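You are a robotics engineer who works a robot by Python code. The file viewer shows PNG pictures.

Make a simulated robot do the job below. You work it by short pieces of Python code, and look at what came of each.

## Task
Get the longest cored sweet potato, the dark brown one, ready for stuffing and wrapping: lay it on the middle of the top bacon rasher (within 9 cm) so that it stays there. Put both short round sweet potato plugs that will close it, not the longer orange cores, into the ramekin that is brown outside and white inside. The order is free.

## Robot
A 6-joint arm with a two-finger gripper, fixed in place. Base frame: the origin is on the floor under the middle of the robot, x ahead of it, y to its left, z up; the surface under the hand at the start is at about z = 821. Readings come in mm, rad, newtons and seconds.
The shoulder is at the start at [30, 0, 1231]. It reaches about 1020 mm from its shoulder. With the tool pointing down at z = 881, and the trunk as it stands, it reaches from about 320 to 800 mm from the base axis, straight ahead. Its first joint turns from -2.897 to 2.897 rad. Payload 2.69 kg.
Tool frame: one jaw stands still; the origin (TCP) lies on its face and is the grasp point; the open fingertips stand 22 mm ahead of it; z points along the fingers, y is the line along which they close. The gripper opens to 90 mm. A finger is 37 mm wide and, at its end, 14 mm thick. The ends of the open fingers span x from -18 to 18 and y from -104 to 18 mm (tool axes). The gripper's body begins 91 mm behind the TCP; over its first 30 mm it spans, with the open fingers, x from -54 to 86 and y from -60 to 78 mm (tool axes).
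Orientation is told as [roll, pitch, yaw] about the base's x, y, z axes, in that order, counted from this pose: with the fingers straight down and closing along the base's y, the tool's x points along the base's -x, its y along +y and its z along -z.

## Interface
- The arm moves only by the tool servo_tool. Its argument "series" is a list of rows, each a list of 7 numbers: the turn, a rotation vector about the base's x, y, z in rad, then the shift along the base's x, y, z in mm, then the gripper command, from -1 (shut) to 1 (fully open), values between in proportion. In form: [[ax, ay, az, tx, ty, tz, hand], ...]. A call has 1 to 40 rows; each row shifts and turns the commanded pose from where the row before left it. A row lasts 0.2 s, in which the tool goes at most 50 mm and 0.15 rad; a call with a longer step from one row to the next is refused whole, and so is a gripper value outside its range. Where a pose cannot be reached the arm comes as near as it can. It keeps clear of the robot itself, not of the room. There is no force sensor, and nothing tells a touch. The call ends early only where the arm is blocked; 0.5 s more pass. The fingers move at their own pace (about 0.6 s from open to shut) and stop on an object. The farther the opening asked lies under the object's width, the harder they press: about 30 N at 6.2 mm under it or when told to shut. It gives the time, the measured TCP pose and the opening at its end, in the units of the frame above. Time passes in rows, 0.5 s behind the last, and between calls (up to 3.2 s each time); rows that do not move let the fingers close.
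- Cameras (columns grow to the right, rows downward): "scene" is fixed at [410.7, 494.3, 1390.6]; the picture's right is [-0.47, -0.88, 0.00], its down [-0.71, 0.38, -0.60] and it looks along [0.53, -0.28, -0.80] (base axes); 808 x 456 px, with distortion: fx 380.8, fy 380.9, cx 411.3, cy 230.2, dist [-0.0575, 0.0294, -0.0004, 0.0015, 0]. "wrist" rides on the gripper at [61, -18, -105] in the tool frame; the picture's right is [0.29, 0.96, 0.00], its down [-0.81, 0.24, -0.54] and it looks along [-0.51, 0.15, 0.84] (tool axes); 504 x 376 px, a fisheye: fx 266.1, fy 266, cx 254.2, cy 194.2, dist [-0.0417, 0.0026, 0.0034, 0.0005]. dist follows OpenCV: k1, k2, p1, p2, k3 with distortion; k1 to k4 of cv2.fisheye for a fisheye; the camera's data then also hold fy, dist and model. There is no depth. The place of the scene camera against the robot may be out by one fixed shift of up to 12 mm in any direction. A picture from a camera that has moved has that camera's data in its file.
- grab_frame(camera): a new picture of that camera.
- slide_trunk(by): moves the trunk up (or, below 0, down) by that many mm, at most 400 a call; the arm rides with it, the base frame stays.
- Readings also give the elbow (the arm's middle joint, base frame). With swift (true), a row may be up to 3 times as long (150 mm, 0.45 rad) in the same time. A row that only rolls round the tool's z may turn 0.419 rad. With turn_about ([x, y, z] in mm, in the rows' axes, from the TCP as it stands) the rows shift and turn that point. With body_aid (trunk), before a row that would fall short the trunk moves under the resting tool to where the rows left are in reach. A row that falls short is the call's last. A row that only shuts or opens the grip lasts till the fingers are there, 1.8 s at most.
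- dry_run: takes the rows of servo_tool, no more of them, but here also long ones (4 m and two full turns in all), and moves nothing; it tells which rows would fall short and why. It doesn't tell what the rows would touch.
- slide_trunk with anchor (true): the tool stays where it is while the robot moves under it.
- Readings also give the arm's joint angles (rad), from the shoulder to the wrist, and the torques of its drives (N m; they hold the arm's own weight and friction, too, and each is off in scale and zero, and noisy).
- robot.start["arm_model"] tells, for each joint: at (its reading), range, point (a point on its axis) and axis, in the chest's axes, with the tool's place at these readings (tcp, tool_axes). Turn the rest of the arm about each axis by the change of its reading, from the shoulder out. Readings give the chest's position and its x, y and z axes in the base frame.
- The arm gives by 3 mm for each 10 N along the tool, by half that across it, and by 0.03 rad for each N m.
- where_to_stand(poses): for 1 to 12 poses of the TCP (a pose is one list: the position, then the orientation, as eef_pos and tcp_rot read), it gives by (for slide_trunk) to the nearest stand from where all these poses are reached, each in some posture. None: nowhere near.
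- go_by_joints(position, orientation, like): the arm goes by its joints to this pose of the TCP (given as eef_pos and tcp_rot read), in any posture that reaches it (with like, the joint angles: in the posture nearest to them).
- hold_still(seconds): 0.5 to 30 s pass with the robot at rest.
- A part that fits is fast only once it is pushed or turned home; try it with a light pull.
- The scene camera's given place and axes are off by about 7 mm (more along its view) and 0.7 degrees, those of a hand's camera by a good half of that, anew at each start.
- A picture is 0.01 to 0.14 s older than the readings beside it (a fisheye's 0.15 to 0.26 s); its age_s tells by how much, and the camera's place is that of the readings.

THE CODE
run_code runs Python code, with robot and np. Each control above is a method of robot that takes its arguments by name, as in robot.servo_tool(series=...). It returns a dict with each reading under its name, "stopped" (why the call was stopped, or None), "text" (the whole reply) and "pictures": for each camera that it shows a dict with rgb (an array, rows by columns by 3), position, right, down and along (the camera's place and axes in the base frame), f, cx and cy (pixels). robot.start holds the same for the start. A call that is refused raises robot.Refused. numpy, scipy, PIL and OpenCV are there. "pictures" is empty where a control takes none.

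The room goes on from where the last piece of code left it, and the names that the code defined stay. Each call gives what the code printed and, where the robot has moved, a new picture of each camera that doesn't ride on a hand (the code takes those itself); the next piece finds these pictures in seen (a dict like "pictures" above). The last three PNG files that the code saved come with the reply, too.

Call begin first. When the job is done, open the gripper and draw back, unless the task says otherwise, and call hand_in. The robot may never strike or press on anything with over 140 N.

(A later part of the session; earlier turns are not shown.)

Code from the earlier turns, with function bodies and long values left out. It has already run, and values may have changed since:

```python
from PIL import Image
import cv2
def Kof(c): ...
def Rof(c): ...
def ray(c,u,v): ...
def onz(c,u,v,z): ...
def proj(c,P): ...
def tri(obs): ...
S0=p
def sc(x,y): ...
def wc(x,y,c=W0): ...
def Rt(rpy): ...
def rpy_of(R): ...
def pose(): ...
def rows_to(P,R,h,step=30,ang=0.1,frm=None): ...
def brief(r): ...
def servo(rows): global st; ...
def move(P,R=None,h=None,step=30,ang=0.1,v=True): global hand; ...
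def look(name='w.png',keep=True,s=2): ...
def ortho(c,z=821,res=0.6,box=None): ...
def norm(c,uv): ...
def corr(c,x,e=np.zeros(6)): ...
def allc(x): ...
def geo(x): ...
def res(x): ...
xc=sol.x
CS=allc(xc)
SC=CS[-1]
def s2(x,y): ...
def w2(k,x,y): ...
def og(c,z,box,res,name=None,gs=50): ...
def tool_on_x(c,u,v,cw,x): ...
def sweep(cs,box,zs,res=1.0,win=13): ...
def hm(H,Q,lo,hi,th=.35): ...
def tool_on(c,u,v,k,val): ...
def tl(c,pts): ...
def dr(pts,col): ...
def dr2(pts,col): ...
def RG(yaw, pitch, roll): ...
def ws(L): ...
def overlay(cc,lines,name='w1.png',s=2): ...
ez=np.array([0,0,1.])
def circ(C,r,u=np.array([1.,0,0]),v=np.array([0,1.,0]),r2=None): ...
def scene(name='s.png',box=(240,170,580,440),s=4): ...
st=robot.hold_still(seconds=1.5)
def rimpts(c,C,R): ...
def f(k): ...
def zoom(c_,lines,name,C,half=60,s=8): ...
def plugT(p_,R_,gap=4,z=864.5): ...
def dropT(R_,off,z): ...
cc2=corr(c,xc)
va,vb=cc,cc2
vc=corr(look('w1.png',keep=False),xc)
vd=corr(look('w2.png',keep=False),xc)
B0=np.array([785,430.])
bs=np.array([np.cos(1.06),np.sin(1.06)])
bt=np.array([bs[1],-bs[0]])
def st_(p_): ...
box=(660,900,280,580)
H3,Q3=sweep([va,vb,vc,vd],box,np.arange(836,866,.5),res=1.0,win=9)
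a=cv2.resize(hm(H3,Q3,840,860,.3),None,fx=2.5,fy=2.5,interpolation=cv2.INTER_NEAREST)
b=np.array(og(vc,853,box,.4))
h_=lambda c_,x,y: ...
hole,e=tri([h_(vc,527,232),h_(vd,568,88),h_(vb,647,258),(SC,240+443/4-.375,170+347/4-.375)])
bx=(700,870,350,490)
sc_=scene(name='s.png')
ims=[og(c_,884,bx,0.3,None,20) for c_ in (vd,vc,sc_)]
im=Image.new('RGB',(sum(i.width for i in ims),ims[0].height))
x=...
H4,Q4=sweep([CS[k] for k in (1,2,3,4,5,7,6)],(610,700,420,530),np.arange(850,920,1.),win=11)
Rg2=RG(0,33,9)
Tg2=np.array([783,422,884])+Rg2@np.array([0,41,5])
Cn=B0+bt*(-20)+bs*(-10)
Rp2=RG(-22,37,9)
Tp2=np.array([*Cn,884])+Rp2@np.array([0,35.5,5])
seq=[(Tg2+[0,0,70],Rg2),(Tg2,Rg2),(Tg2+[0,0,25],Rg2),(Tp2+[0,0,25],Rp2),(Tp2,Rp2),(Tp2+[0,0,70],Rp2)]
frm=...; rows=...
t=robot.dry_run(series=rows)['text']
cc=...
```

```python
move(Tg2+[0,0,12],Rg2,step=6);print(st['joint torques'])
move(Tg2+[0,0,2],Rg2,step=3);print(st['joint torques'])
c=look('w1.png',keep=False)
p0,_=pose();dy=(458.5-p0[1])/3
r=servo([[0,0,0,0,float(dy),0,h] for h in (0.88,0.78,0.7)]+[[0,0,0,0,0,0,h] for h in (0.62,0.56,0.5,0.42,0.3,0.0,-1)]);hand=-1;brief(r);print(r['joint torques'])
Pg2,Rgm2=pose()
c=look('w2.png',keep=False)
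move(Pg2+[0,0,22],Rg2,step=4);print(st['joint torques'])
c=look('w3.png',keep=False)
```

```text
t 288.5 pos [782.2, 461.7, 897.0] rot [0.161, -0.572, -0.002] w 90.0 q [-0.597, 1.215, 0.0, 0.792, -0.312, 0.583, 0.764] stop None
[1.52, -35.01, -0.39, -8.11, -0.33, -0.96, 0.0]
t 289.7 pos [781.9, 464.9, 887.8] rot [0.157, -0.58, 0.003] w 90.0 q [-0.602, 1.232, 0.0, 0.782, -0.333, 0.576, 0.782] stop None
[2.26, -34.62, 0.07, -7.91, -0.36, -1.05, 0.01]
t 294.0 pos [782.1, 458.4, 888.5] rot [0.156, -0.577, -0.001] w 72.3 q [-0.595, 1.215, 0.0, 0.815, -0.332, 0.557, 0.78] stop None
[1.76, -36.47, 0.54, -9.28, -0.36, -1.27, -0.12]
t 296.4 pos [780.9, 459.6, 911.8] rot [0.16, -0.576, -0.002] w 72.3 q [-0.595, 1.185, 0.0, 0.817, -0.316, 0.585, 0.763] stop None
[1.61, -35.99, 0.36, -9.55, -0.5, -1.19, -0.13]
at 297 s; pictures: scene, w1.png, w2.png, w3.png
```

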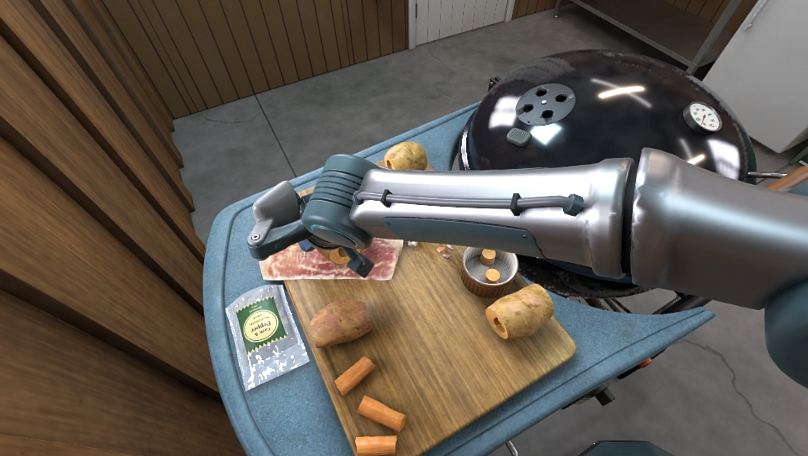

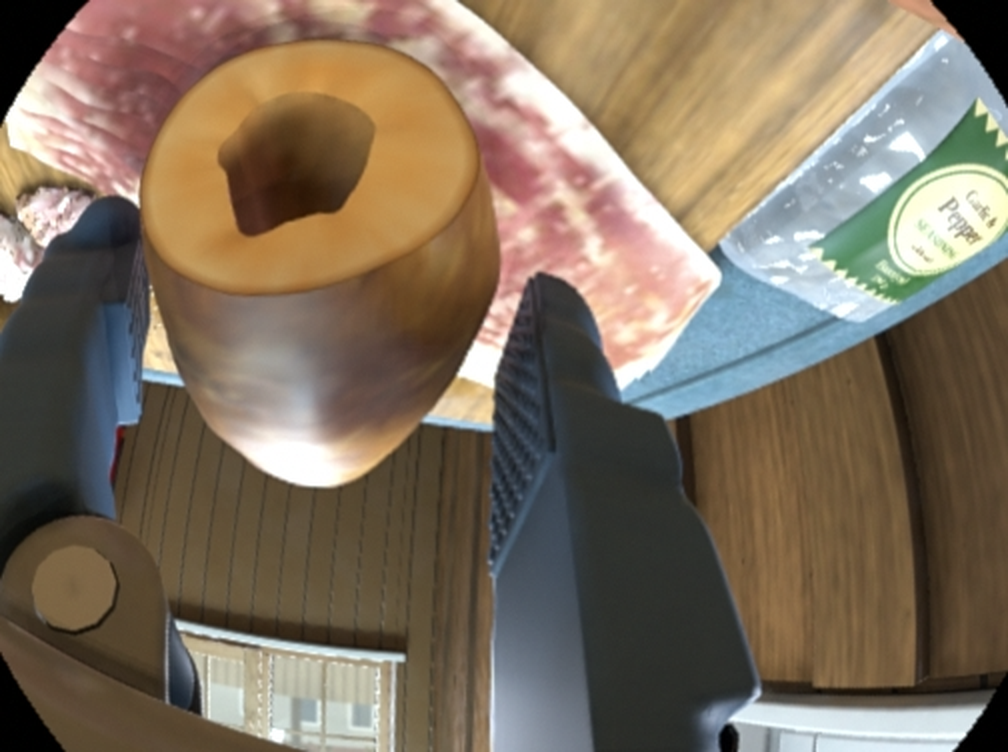

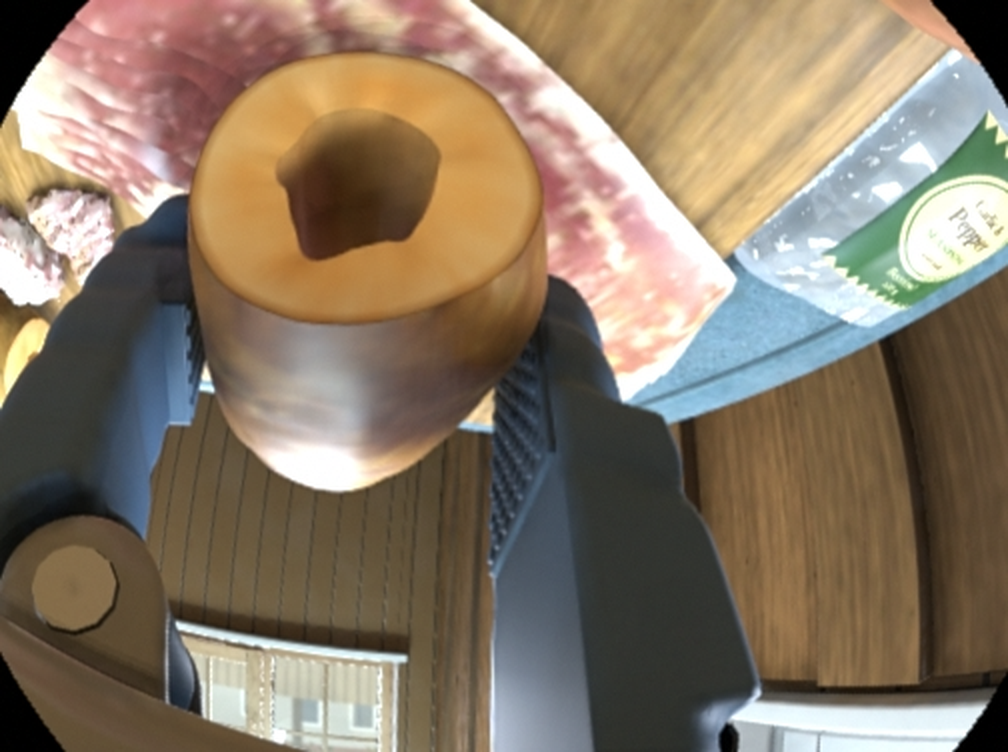

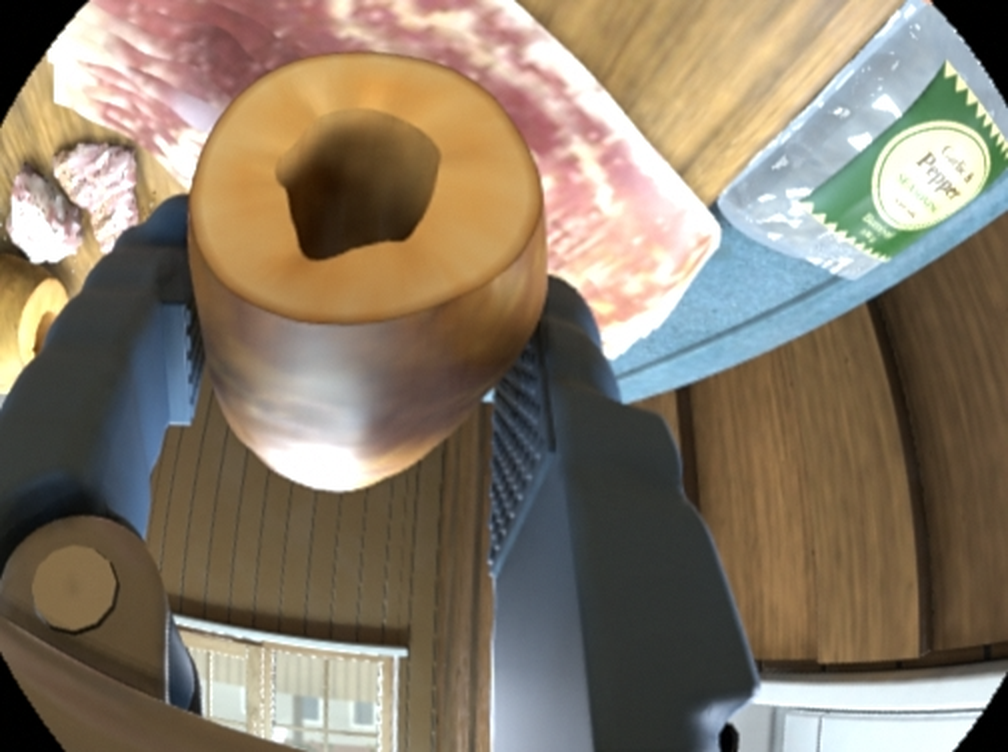

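```python
move(Tp2+[0,0,28],Rp2,step=4,ang=0.04);print(st['joint torques'])
move(Tp2+[0,0,14],Rp2,step=4);print(st['joint torques'])
move(Tp2+[0,0,6],Rp2,step=2);print(st['joint torques'])
t0=np.array(st['joint torques'])
for k in range(6):
    r=servo([[0,0,0,0,0,-1.5,-1]]);brief(r);print(r['joint torques'])
    t=np.array(r['joint torques'])-t0
    if t[1]+2*t[3]>5 or r['eef_pos'][2]<882.5: break
c=look('w1.png',keep=False);_=scene()
```

```text
t 302.6 pos [777.1, 464.1, 912.5] rot [0.151, -0.649, -0.378] w 72.3 q [-0.677, 1.286, 0.0, 0.627, -0.641, 0.84, 1.346] stop None
[1.28, -36.87, 0.6, -7.64, -0.89, -0.8, -0.11]
t 304.1 pos [777.0, 464.0, 898.2] rot [0.154, -0.645, -0.378] w 72.3 q [-0.677, 1.302, 0.0, 0.632, -0.649, 0.82, 1.363] stop None
[1.7, -37.45, 0.73, -9.16, -1.01, -0.61, -0.16]
t 305.5 pos [773.4, 465.1, 890.4] rot [0.165, -0.645, -0.392] w 72.3 q [-0.679, 1.307, 0.0, 0.642, -0.658, 0.808, 1.391] stop None
[1.31, -38.04, -0.05, -9.09, -1.09, -0.59, -0.09]
t 306.5 pos [774.6, 464.5, 888.2] rot [0.163, -0.645, -0.392] w 72.3 q [-0.679, 1.314, 0.0, 0.634, -0.656, 0.812, 1.388] stop None
[2.45, -37.77, 0.19, -8.69, -1.13, -0.73, -0.03]
t 307.2 pos [774.3, 465.3, 887.7] rot [0.163, -0.645, -0.392] w 72.3 q [-0.679, 1.311, 0.0, 0.642, -0.661, 0.806, 1.393] stop None
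[1.04, -36.21, -0.13, -9.71, -0.97, -0.57, -0.07]
t 307.8 pos [774.0, 465.9, 885.2] rot [0.16, -0.647, -0.393] w 72.3 q [-0.679, 1.318, 0.0, 0.63, -0.66, 0.812, 1.389] stop None
[0.71, -35.53, -0.09, -7.33, -0.84, -0.55, 0.09]
at 309 s; pictures: scene, w1.png, s.png
```

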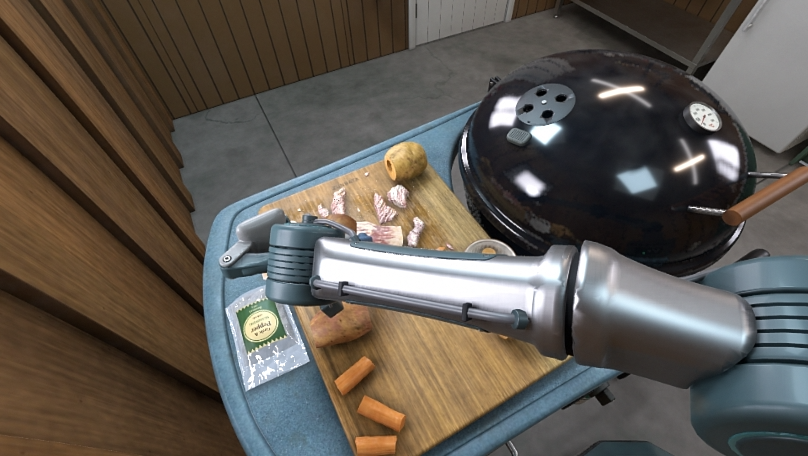

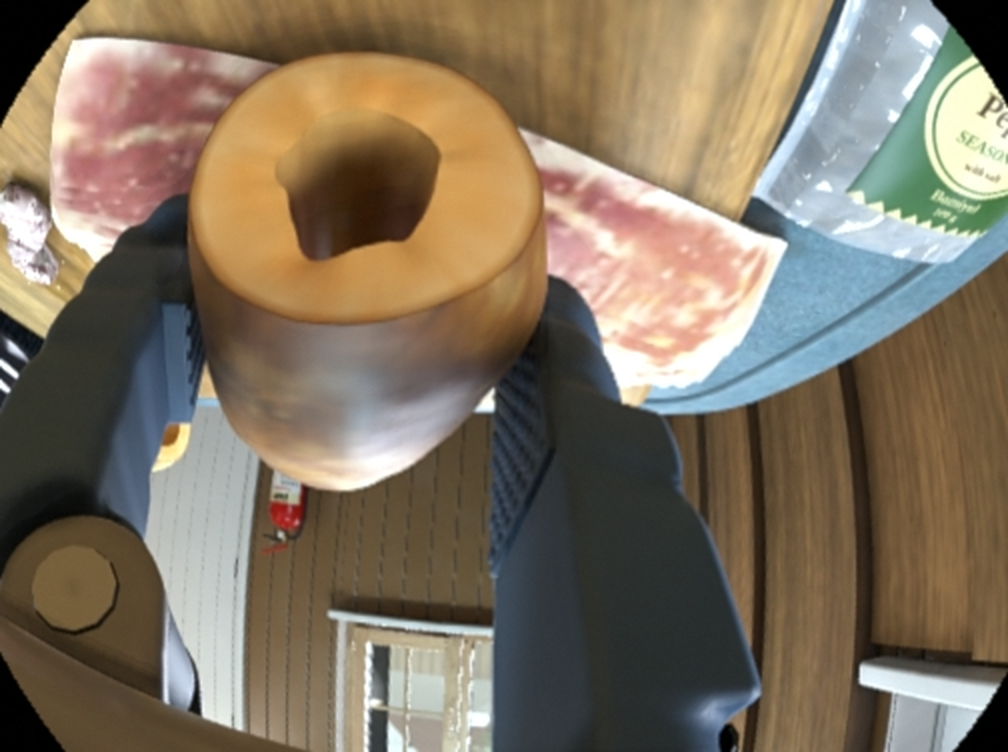

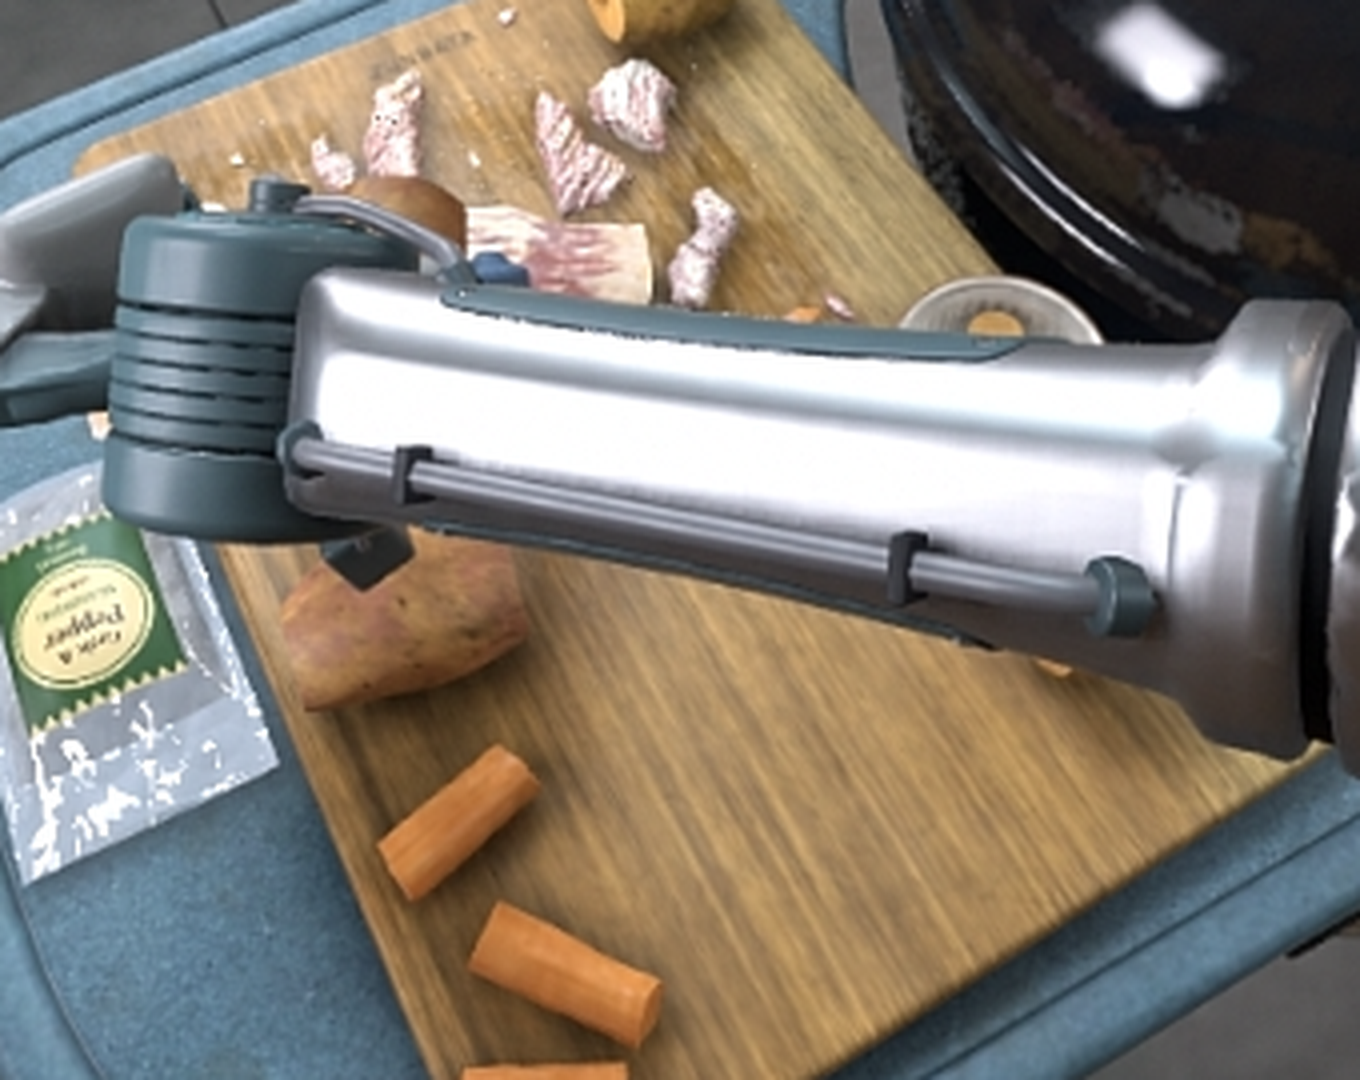

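```python
r=servo([[0,0,0,0,0,-1.0,-1]]);brief(r);print(r['joint torques'])
ny=Rp2[:,1].copy();ny[2]=0;ny/=np.linalg.norm(ny)
r=servo([[0,0,0,0,0,0,h] for h in (0.5,0.56,0.62,0.68,0.74,0.8)]+[[0,0,0,float(ny[0]*1.2),float(ny[1]*1.2),0.7,h] for h in (0.88,0.95,1,1)]);hand=1;brief(r)
c=look('w1.png',keep=False)
st=robot.hold_still(seconds=3)
c=look('w2.png',keep=False)
```

```text
t 313.1 pos [773.1, 464.8, 886.1] rot [0.16, -0.647, -0.393] w 72.3 q [-0.681, 1.314, 0.0, 0.639, -0.663, 0.808, 1.393] stop None
[2.09, -33.58, -0.06, -8.17, -0.72, -0.21, 0.05]
t 316.1 pos [775.2, 469.4, 887.0] rot [0.159, -0.642, -0.388] w 87.7 q [-0.682, 1.342, 0.0, 0.576, -0.637, 0.84, 1.361] stop None
at 321 s; pictures: scene, w1.png, w2.png
```

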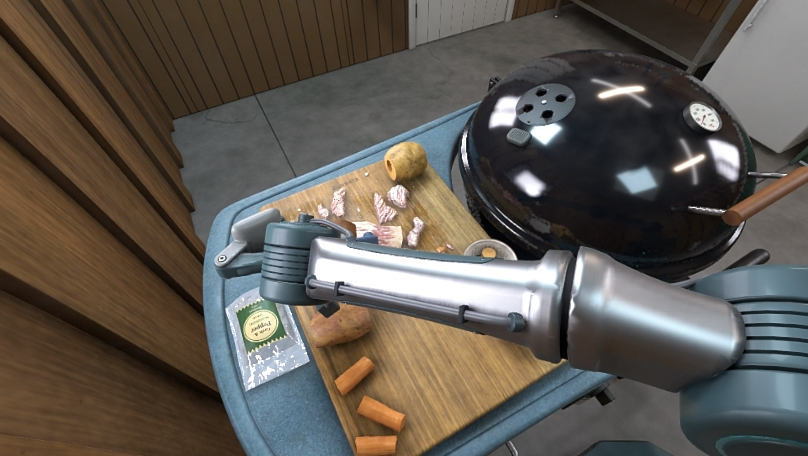

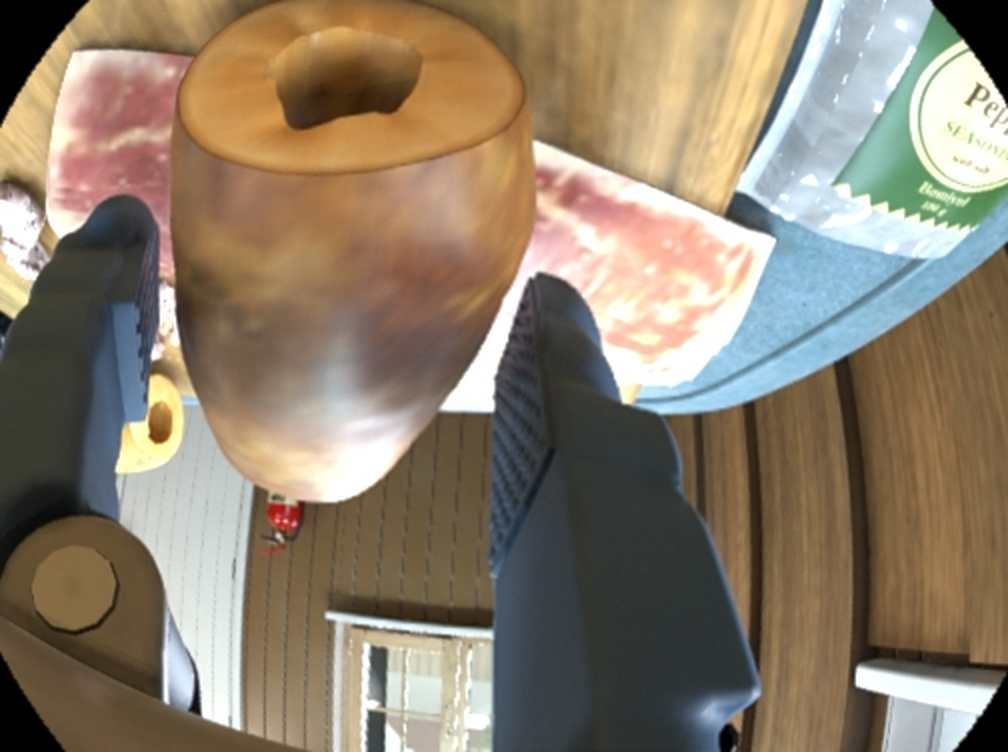

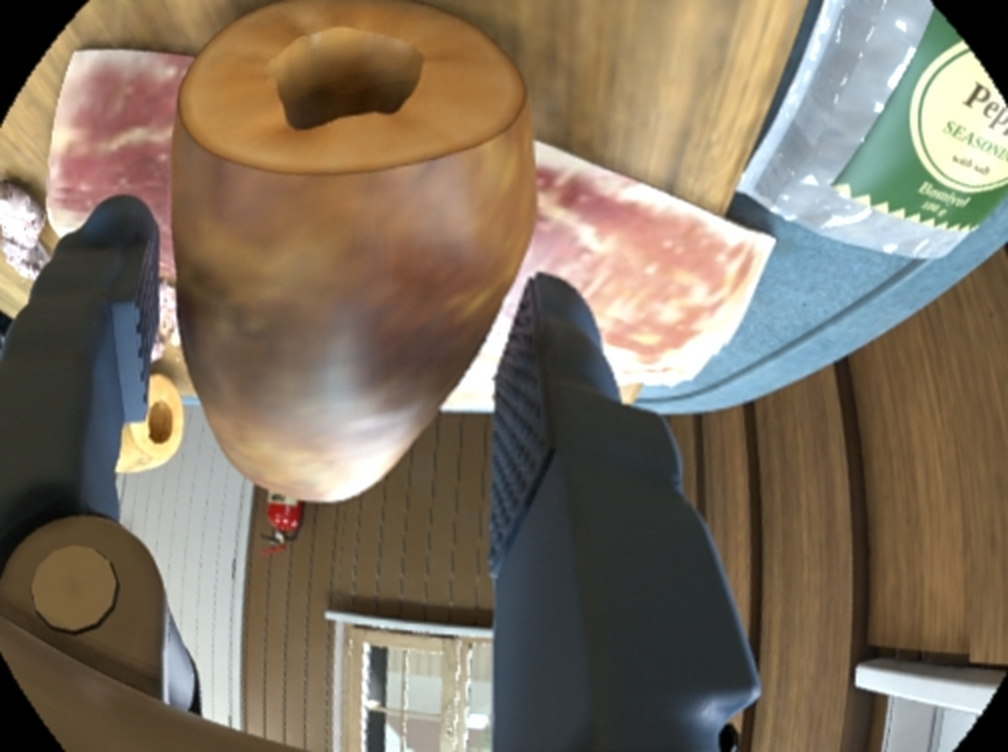

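```python
p0,_=pose()
move(p0+[0,0,45],Rp2,step=5)
move(p0+[-25,-15,105],Rp2,step=12)
move([700,370,990],RG(30,25,0),step=15,ang=0.08)
move([690,345,955],RG(58,25,0),step=12,ang=0.08)
vf=corr(look('w1.png',keep=False),xc);_=scene()
```

```text
t 326.2 pos [776.3, 471.2, 931.8] rot [0.158, -0.646, -0.389] w 87.7 q [-0.686, 1.279, 0.0, 0.586, -0.621, 0.881, 1.328] stop None
t 328.1 pos [750.2, 452.3, 993.8] rot [0.157, -0.65, -0.377] w 87.7 q [-0.688, 1.056, 0.0, 0.88, -0.656, 0.822, 1.377] stop None
t 331.4 pos [700.0, 369.7, 989.4] rot [0.002, -0.434, 0.519] w 87.7 q [-0.503, 0.803, 0.0, 1.316, 0.016, 0.585, -0.03] stop None
t 333.4 pos [690.2, 345.7, 951.9] rot [0.004, -0.432, 1.01] w 87.7 q [-0.405, 0.84, 0.0, 1.349, 0.424, 0.632, -0.913] stop None
at 334 s; pictures: scene, w1.png, s.png
```

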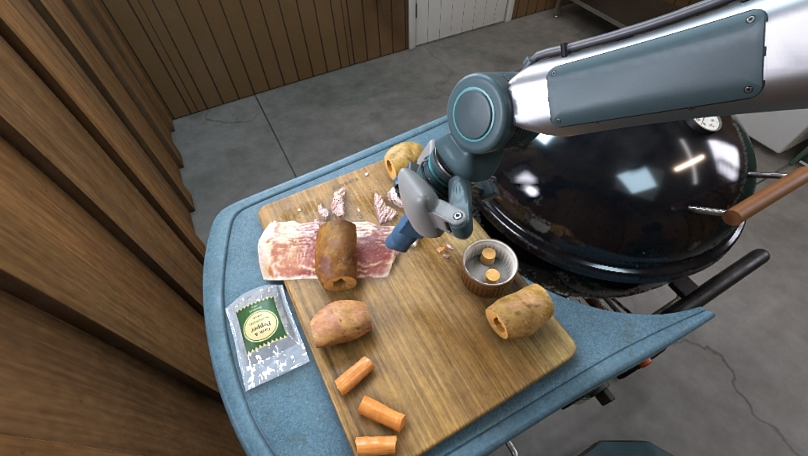

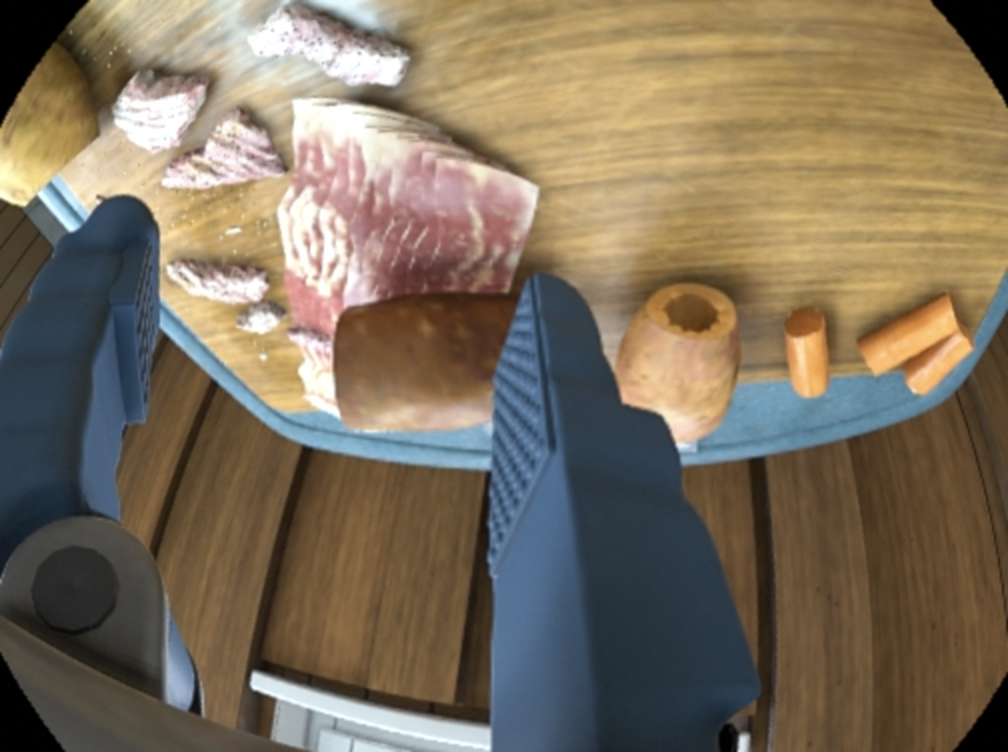

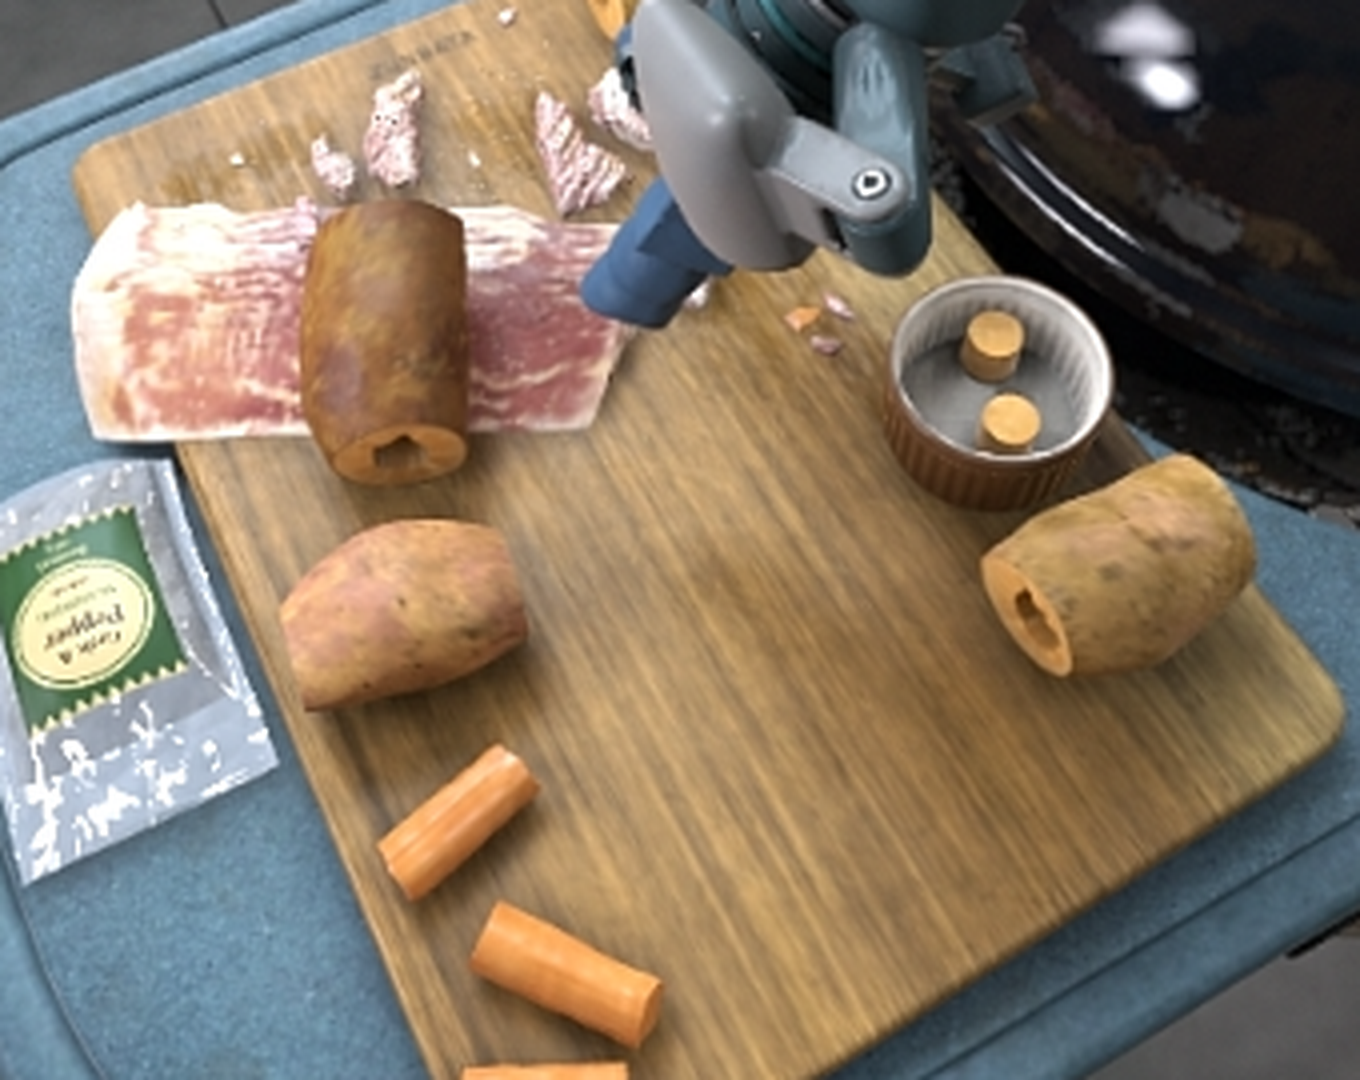

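```python
move([648,375,945],RG(60,30,0),step=10,ang=0.08)
vg=corr(look('w1.png',keep=False),xc)
s1=robot.grab_frame(camera='scene')['pictures']['scene']['rgb']
st=robot.hold_still(seconds=20)
vh=corr(look('w2.png',keep=False),xc)
s2_=robot.grab_frame(camera='scene')['pictures']['scene']['rgb']
bx=(245,195,425,315)
im=Image.new('RGB',(900,1200))
for k,s_ in enumerate((s1,s2_)): im.paste(Image.fromarray(s_).crop(bx).resize((900,600),Image.LANCZOS),(0,600*k))
im.save('s.png')
g=lambda a:cv2.cvtColor(np.ascontiguousarray(a[215:295,310:362]),cv2.COLOR_RGB2GRAY).astype(np.float32)
print(cv2.phaseCorrelate(g(s1),g(s2_)))
```

```text
t 339.6 pos [647.6, 374.5, 947.6] rot [-0.004, -0.525, 1.047] w 87.7 q [-0.454, 0.771, 0.0, 1.538, 0.663, 0.468, -1.136] stop None
((-0.005438990298575419, -0.003008232193522531), 0.9983837004612993)
at 362 s; pictures: scene, w1.png, w2.png, s.png
```

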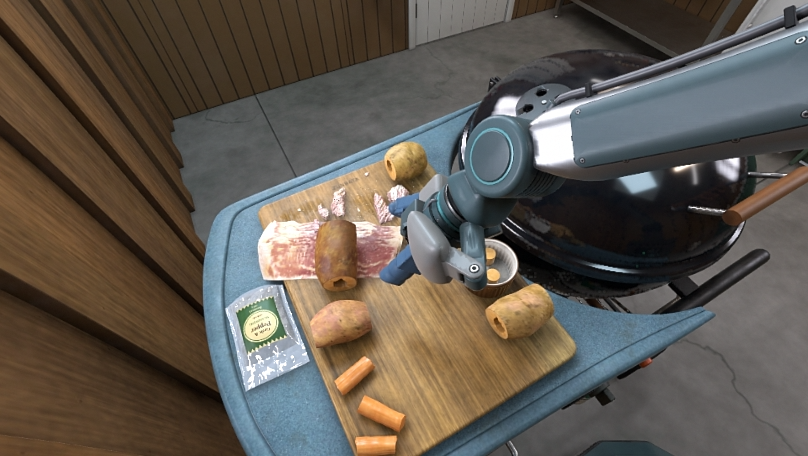

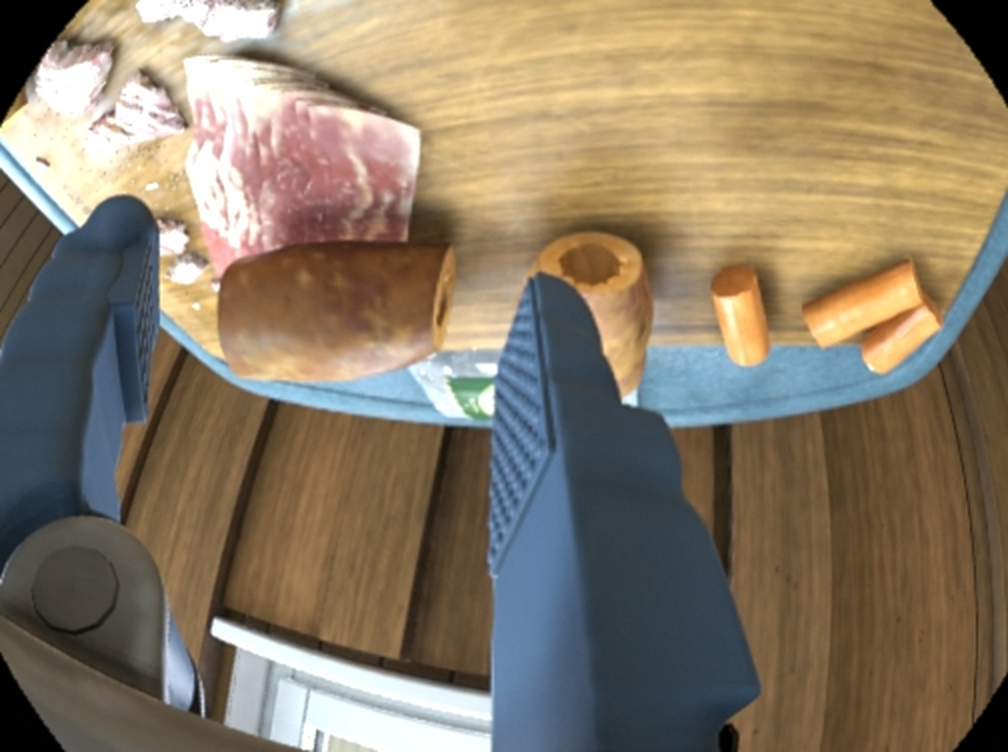

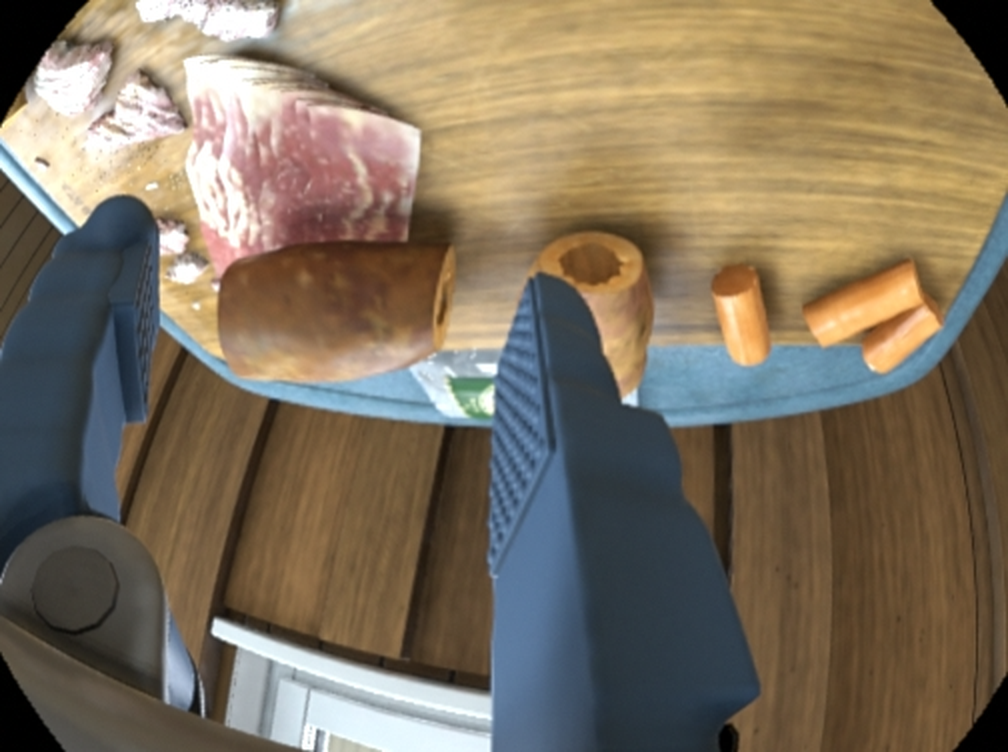

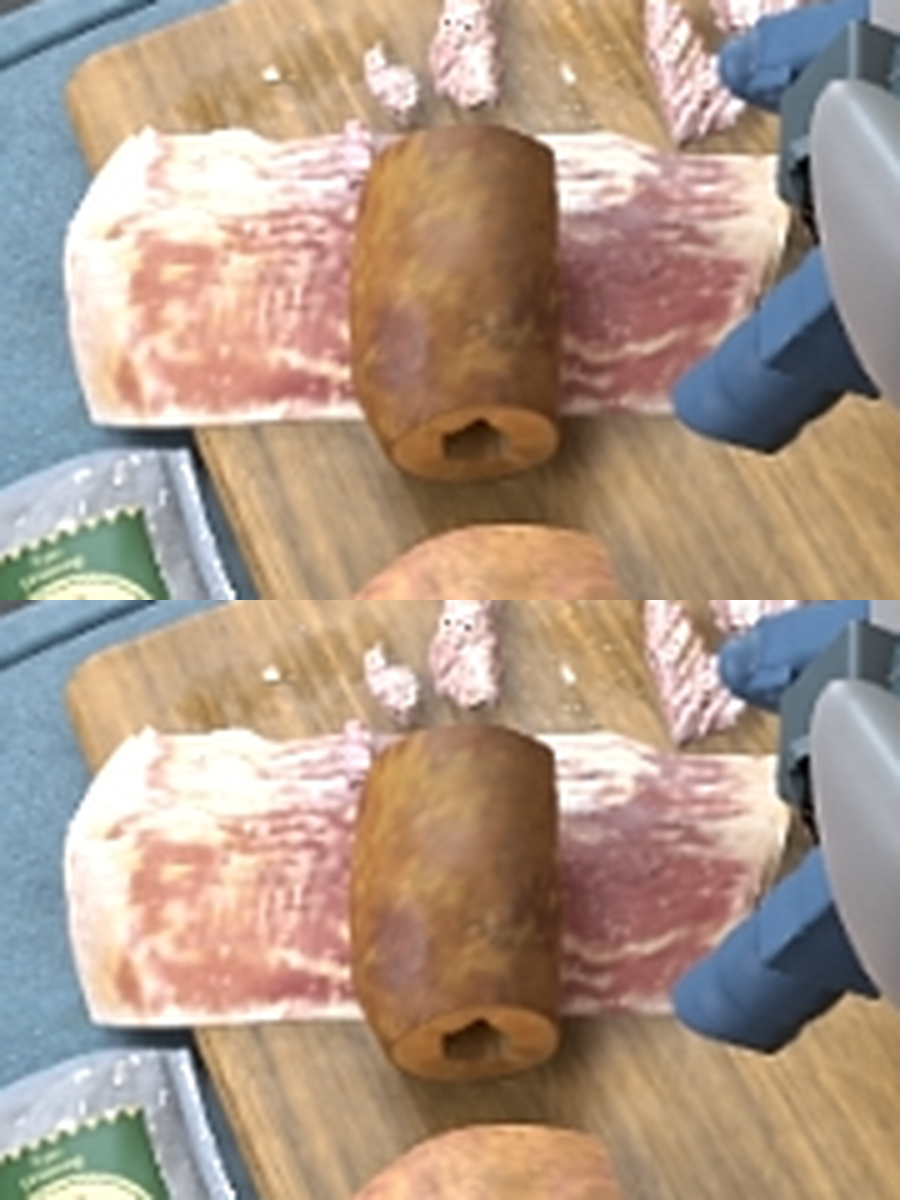

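```python
near,e=tri([h_(vh,443,300),(SC,245+472/5-.4,195+440/5-.4)]);print('near end',near,e,st_(near))
move([620,340,1040],RG(30,15,0),h=1,step=20,ang=0.08)
move([520,268,1120],RG(0,0,0),step=25,ang=0.08)
vi=corr(look('w1.png',keep=False),xc)
sE=robot.grab_frame(camera='scene')['pictures']['scene']
bx=(200,120,600,456)
im=Image.new('RGB',(1600,672))
for k,s_ in enumerate((S0['rgb'],sE['rgb'])): im.paste(Image.fromarray(s_).crop(bx).resize((800,672),Image.LANCZOS),(800*k,0))
im.save('s.png')
sE=corr(sE,xc)
far=onz(sE,245+462/5,195+150/5,912);print('far end top',far,st_(far))
ctr=near+47*np.array([np.cos(.3)*np.cos(np.radians(-24)),np.cos(.3)*np.sin(np.radians(-24)),np.sin(.3)])
print('centre',ctr,st_(ctr),'dist to rasher middle',np.linalg.norm(st_(ctr)-[5,-34]))
og(sE,850,(660,920,280,580),0.35,'o1.png')
```

```text
near end [710.251 449.426 867.267] [1.3, 1.3] [-19.597 -74.705]
t 367.7 pos [619.9, 340.0, 1040.2] rot [-0.001, -0.263, 0.526] w 87.7 q [-0.525, 0.623, 0.0, 1.463, -0.003, 0.789, 0.003] stop None
t 369.9 pos [519.1, 270.0, 1122.8] rot [-0.002, -0.004, -0.001] w 87.7 q [-0.506, 0.401, 0.0, 1.576, -0.007, 1.161, 0.51] stop None
far end top [785.536 414.271 912.   ] [-13.459   8.157]
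centre [751.27  431.163 881.157] [-15.475 -29.993] dist to rasher middle 20.863550677261816
at 371 s; pictures: scene, w1.png, s.png, o1.png
```

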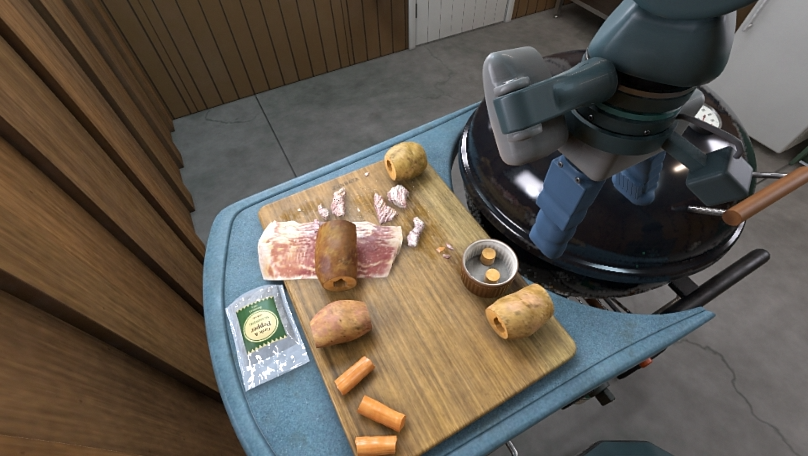

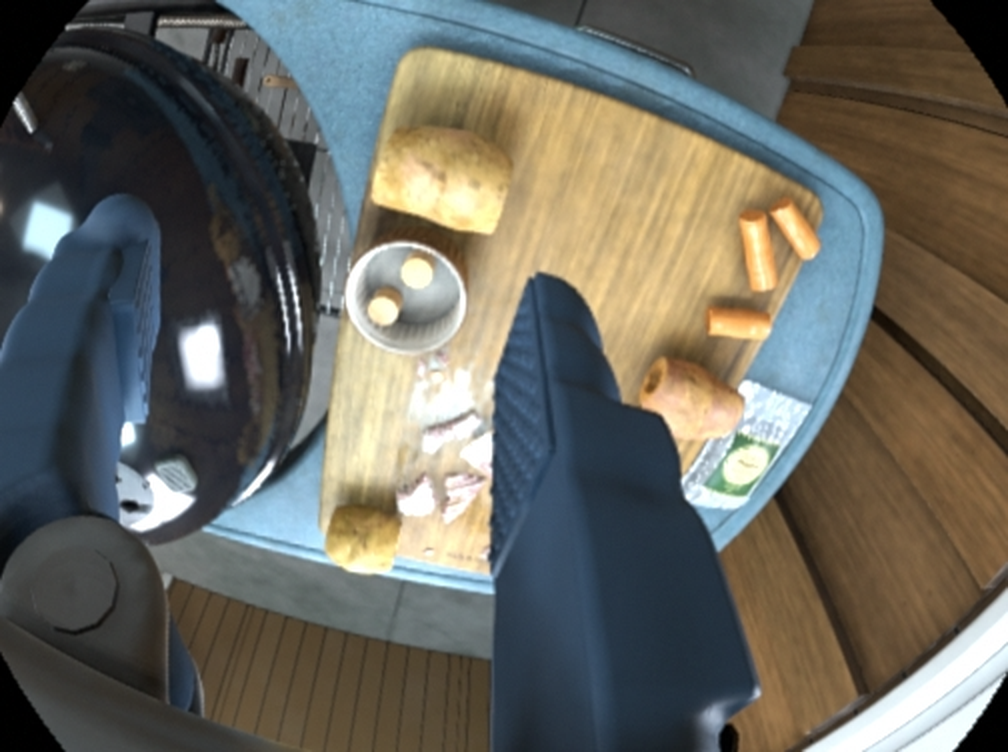

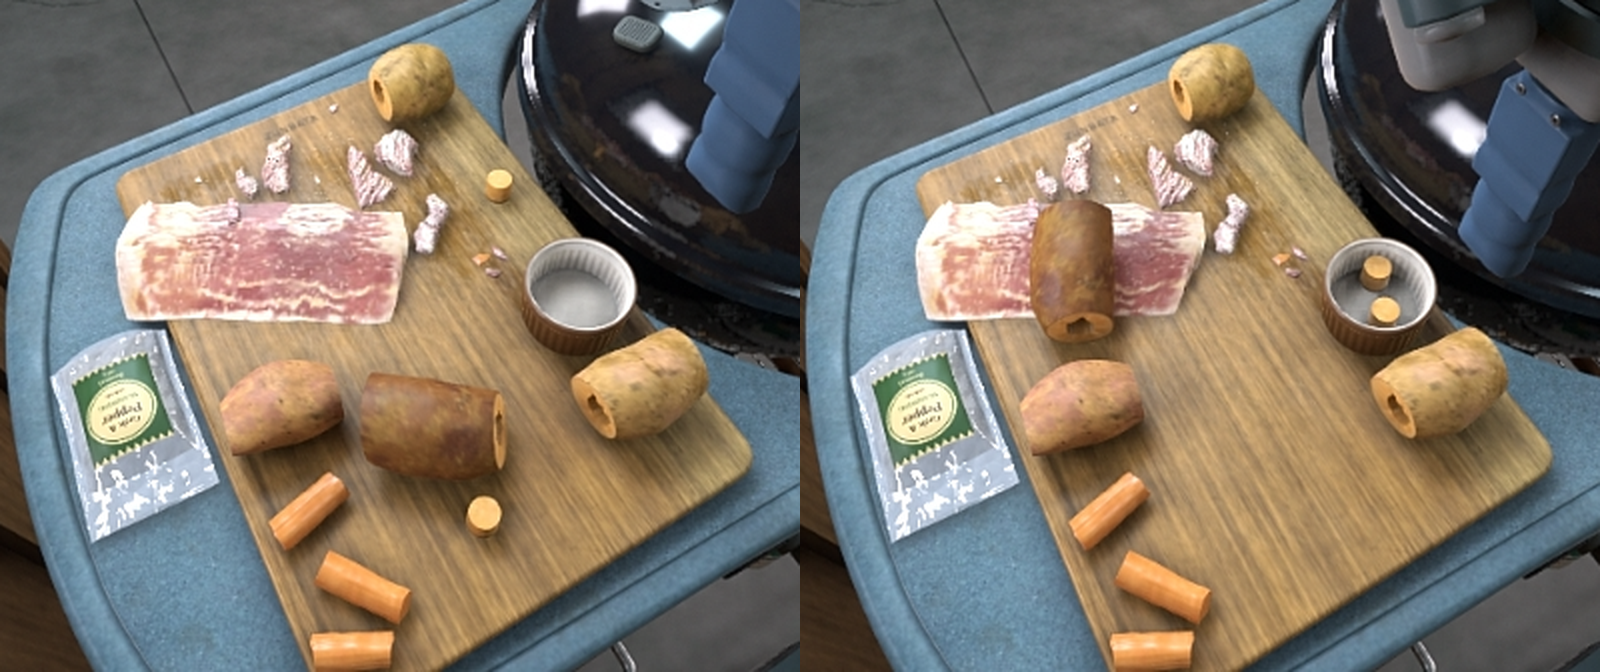

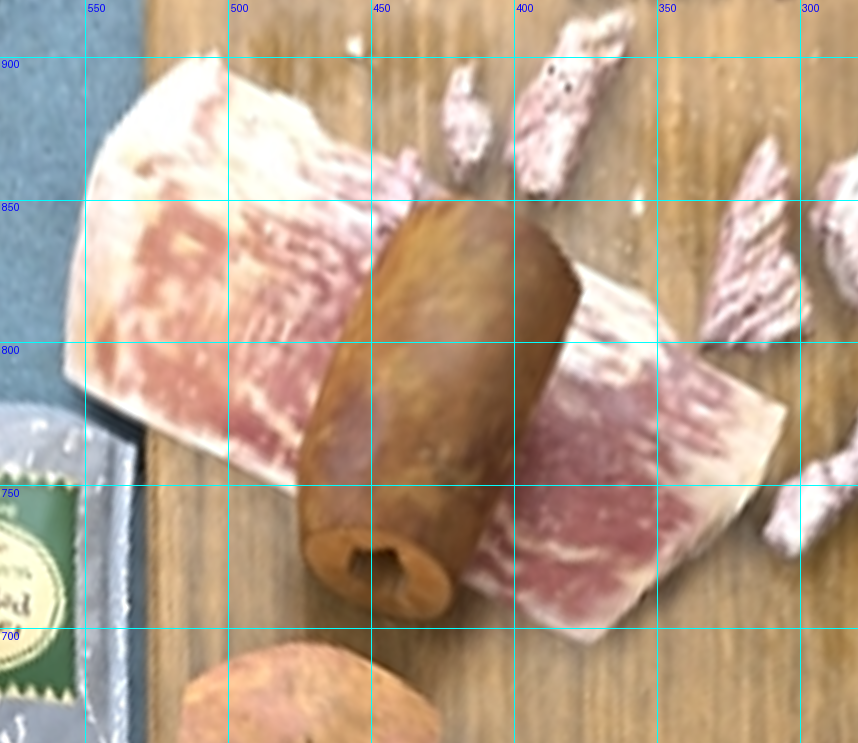

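Request:
hand_in()

```text
Handed in.
```

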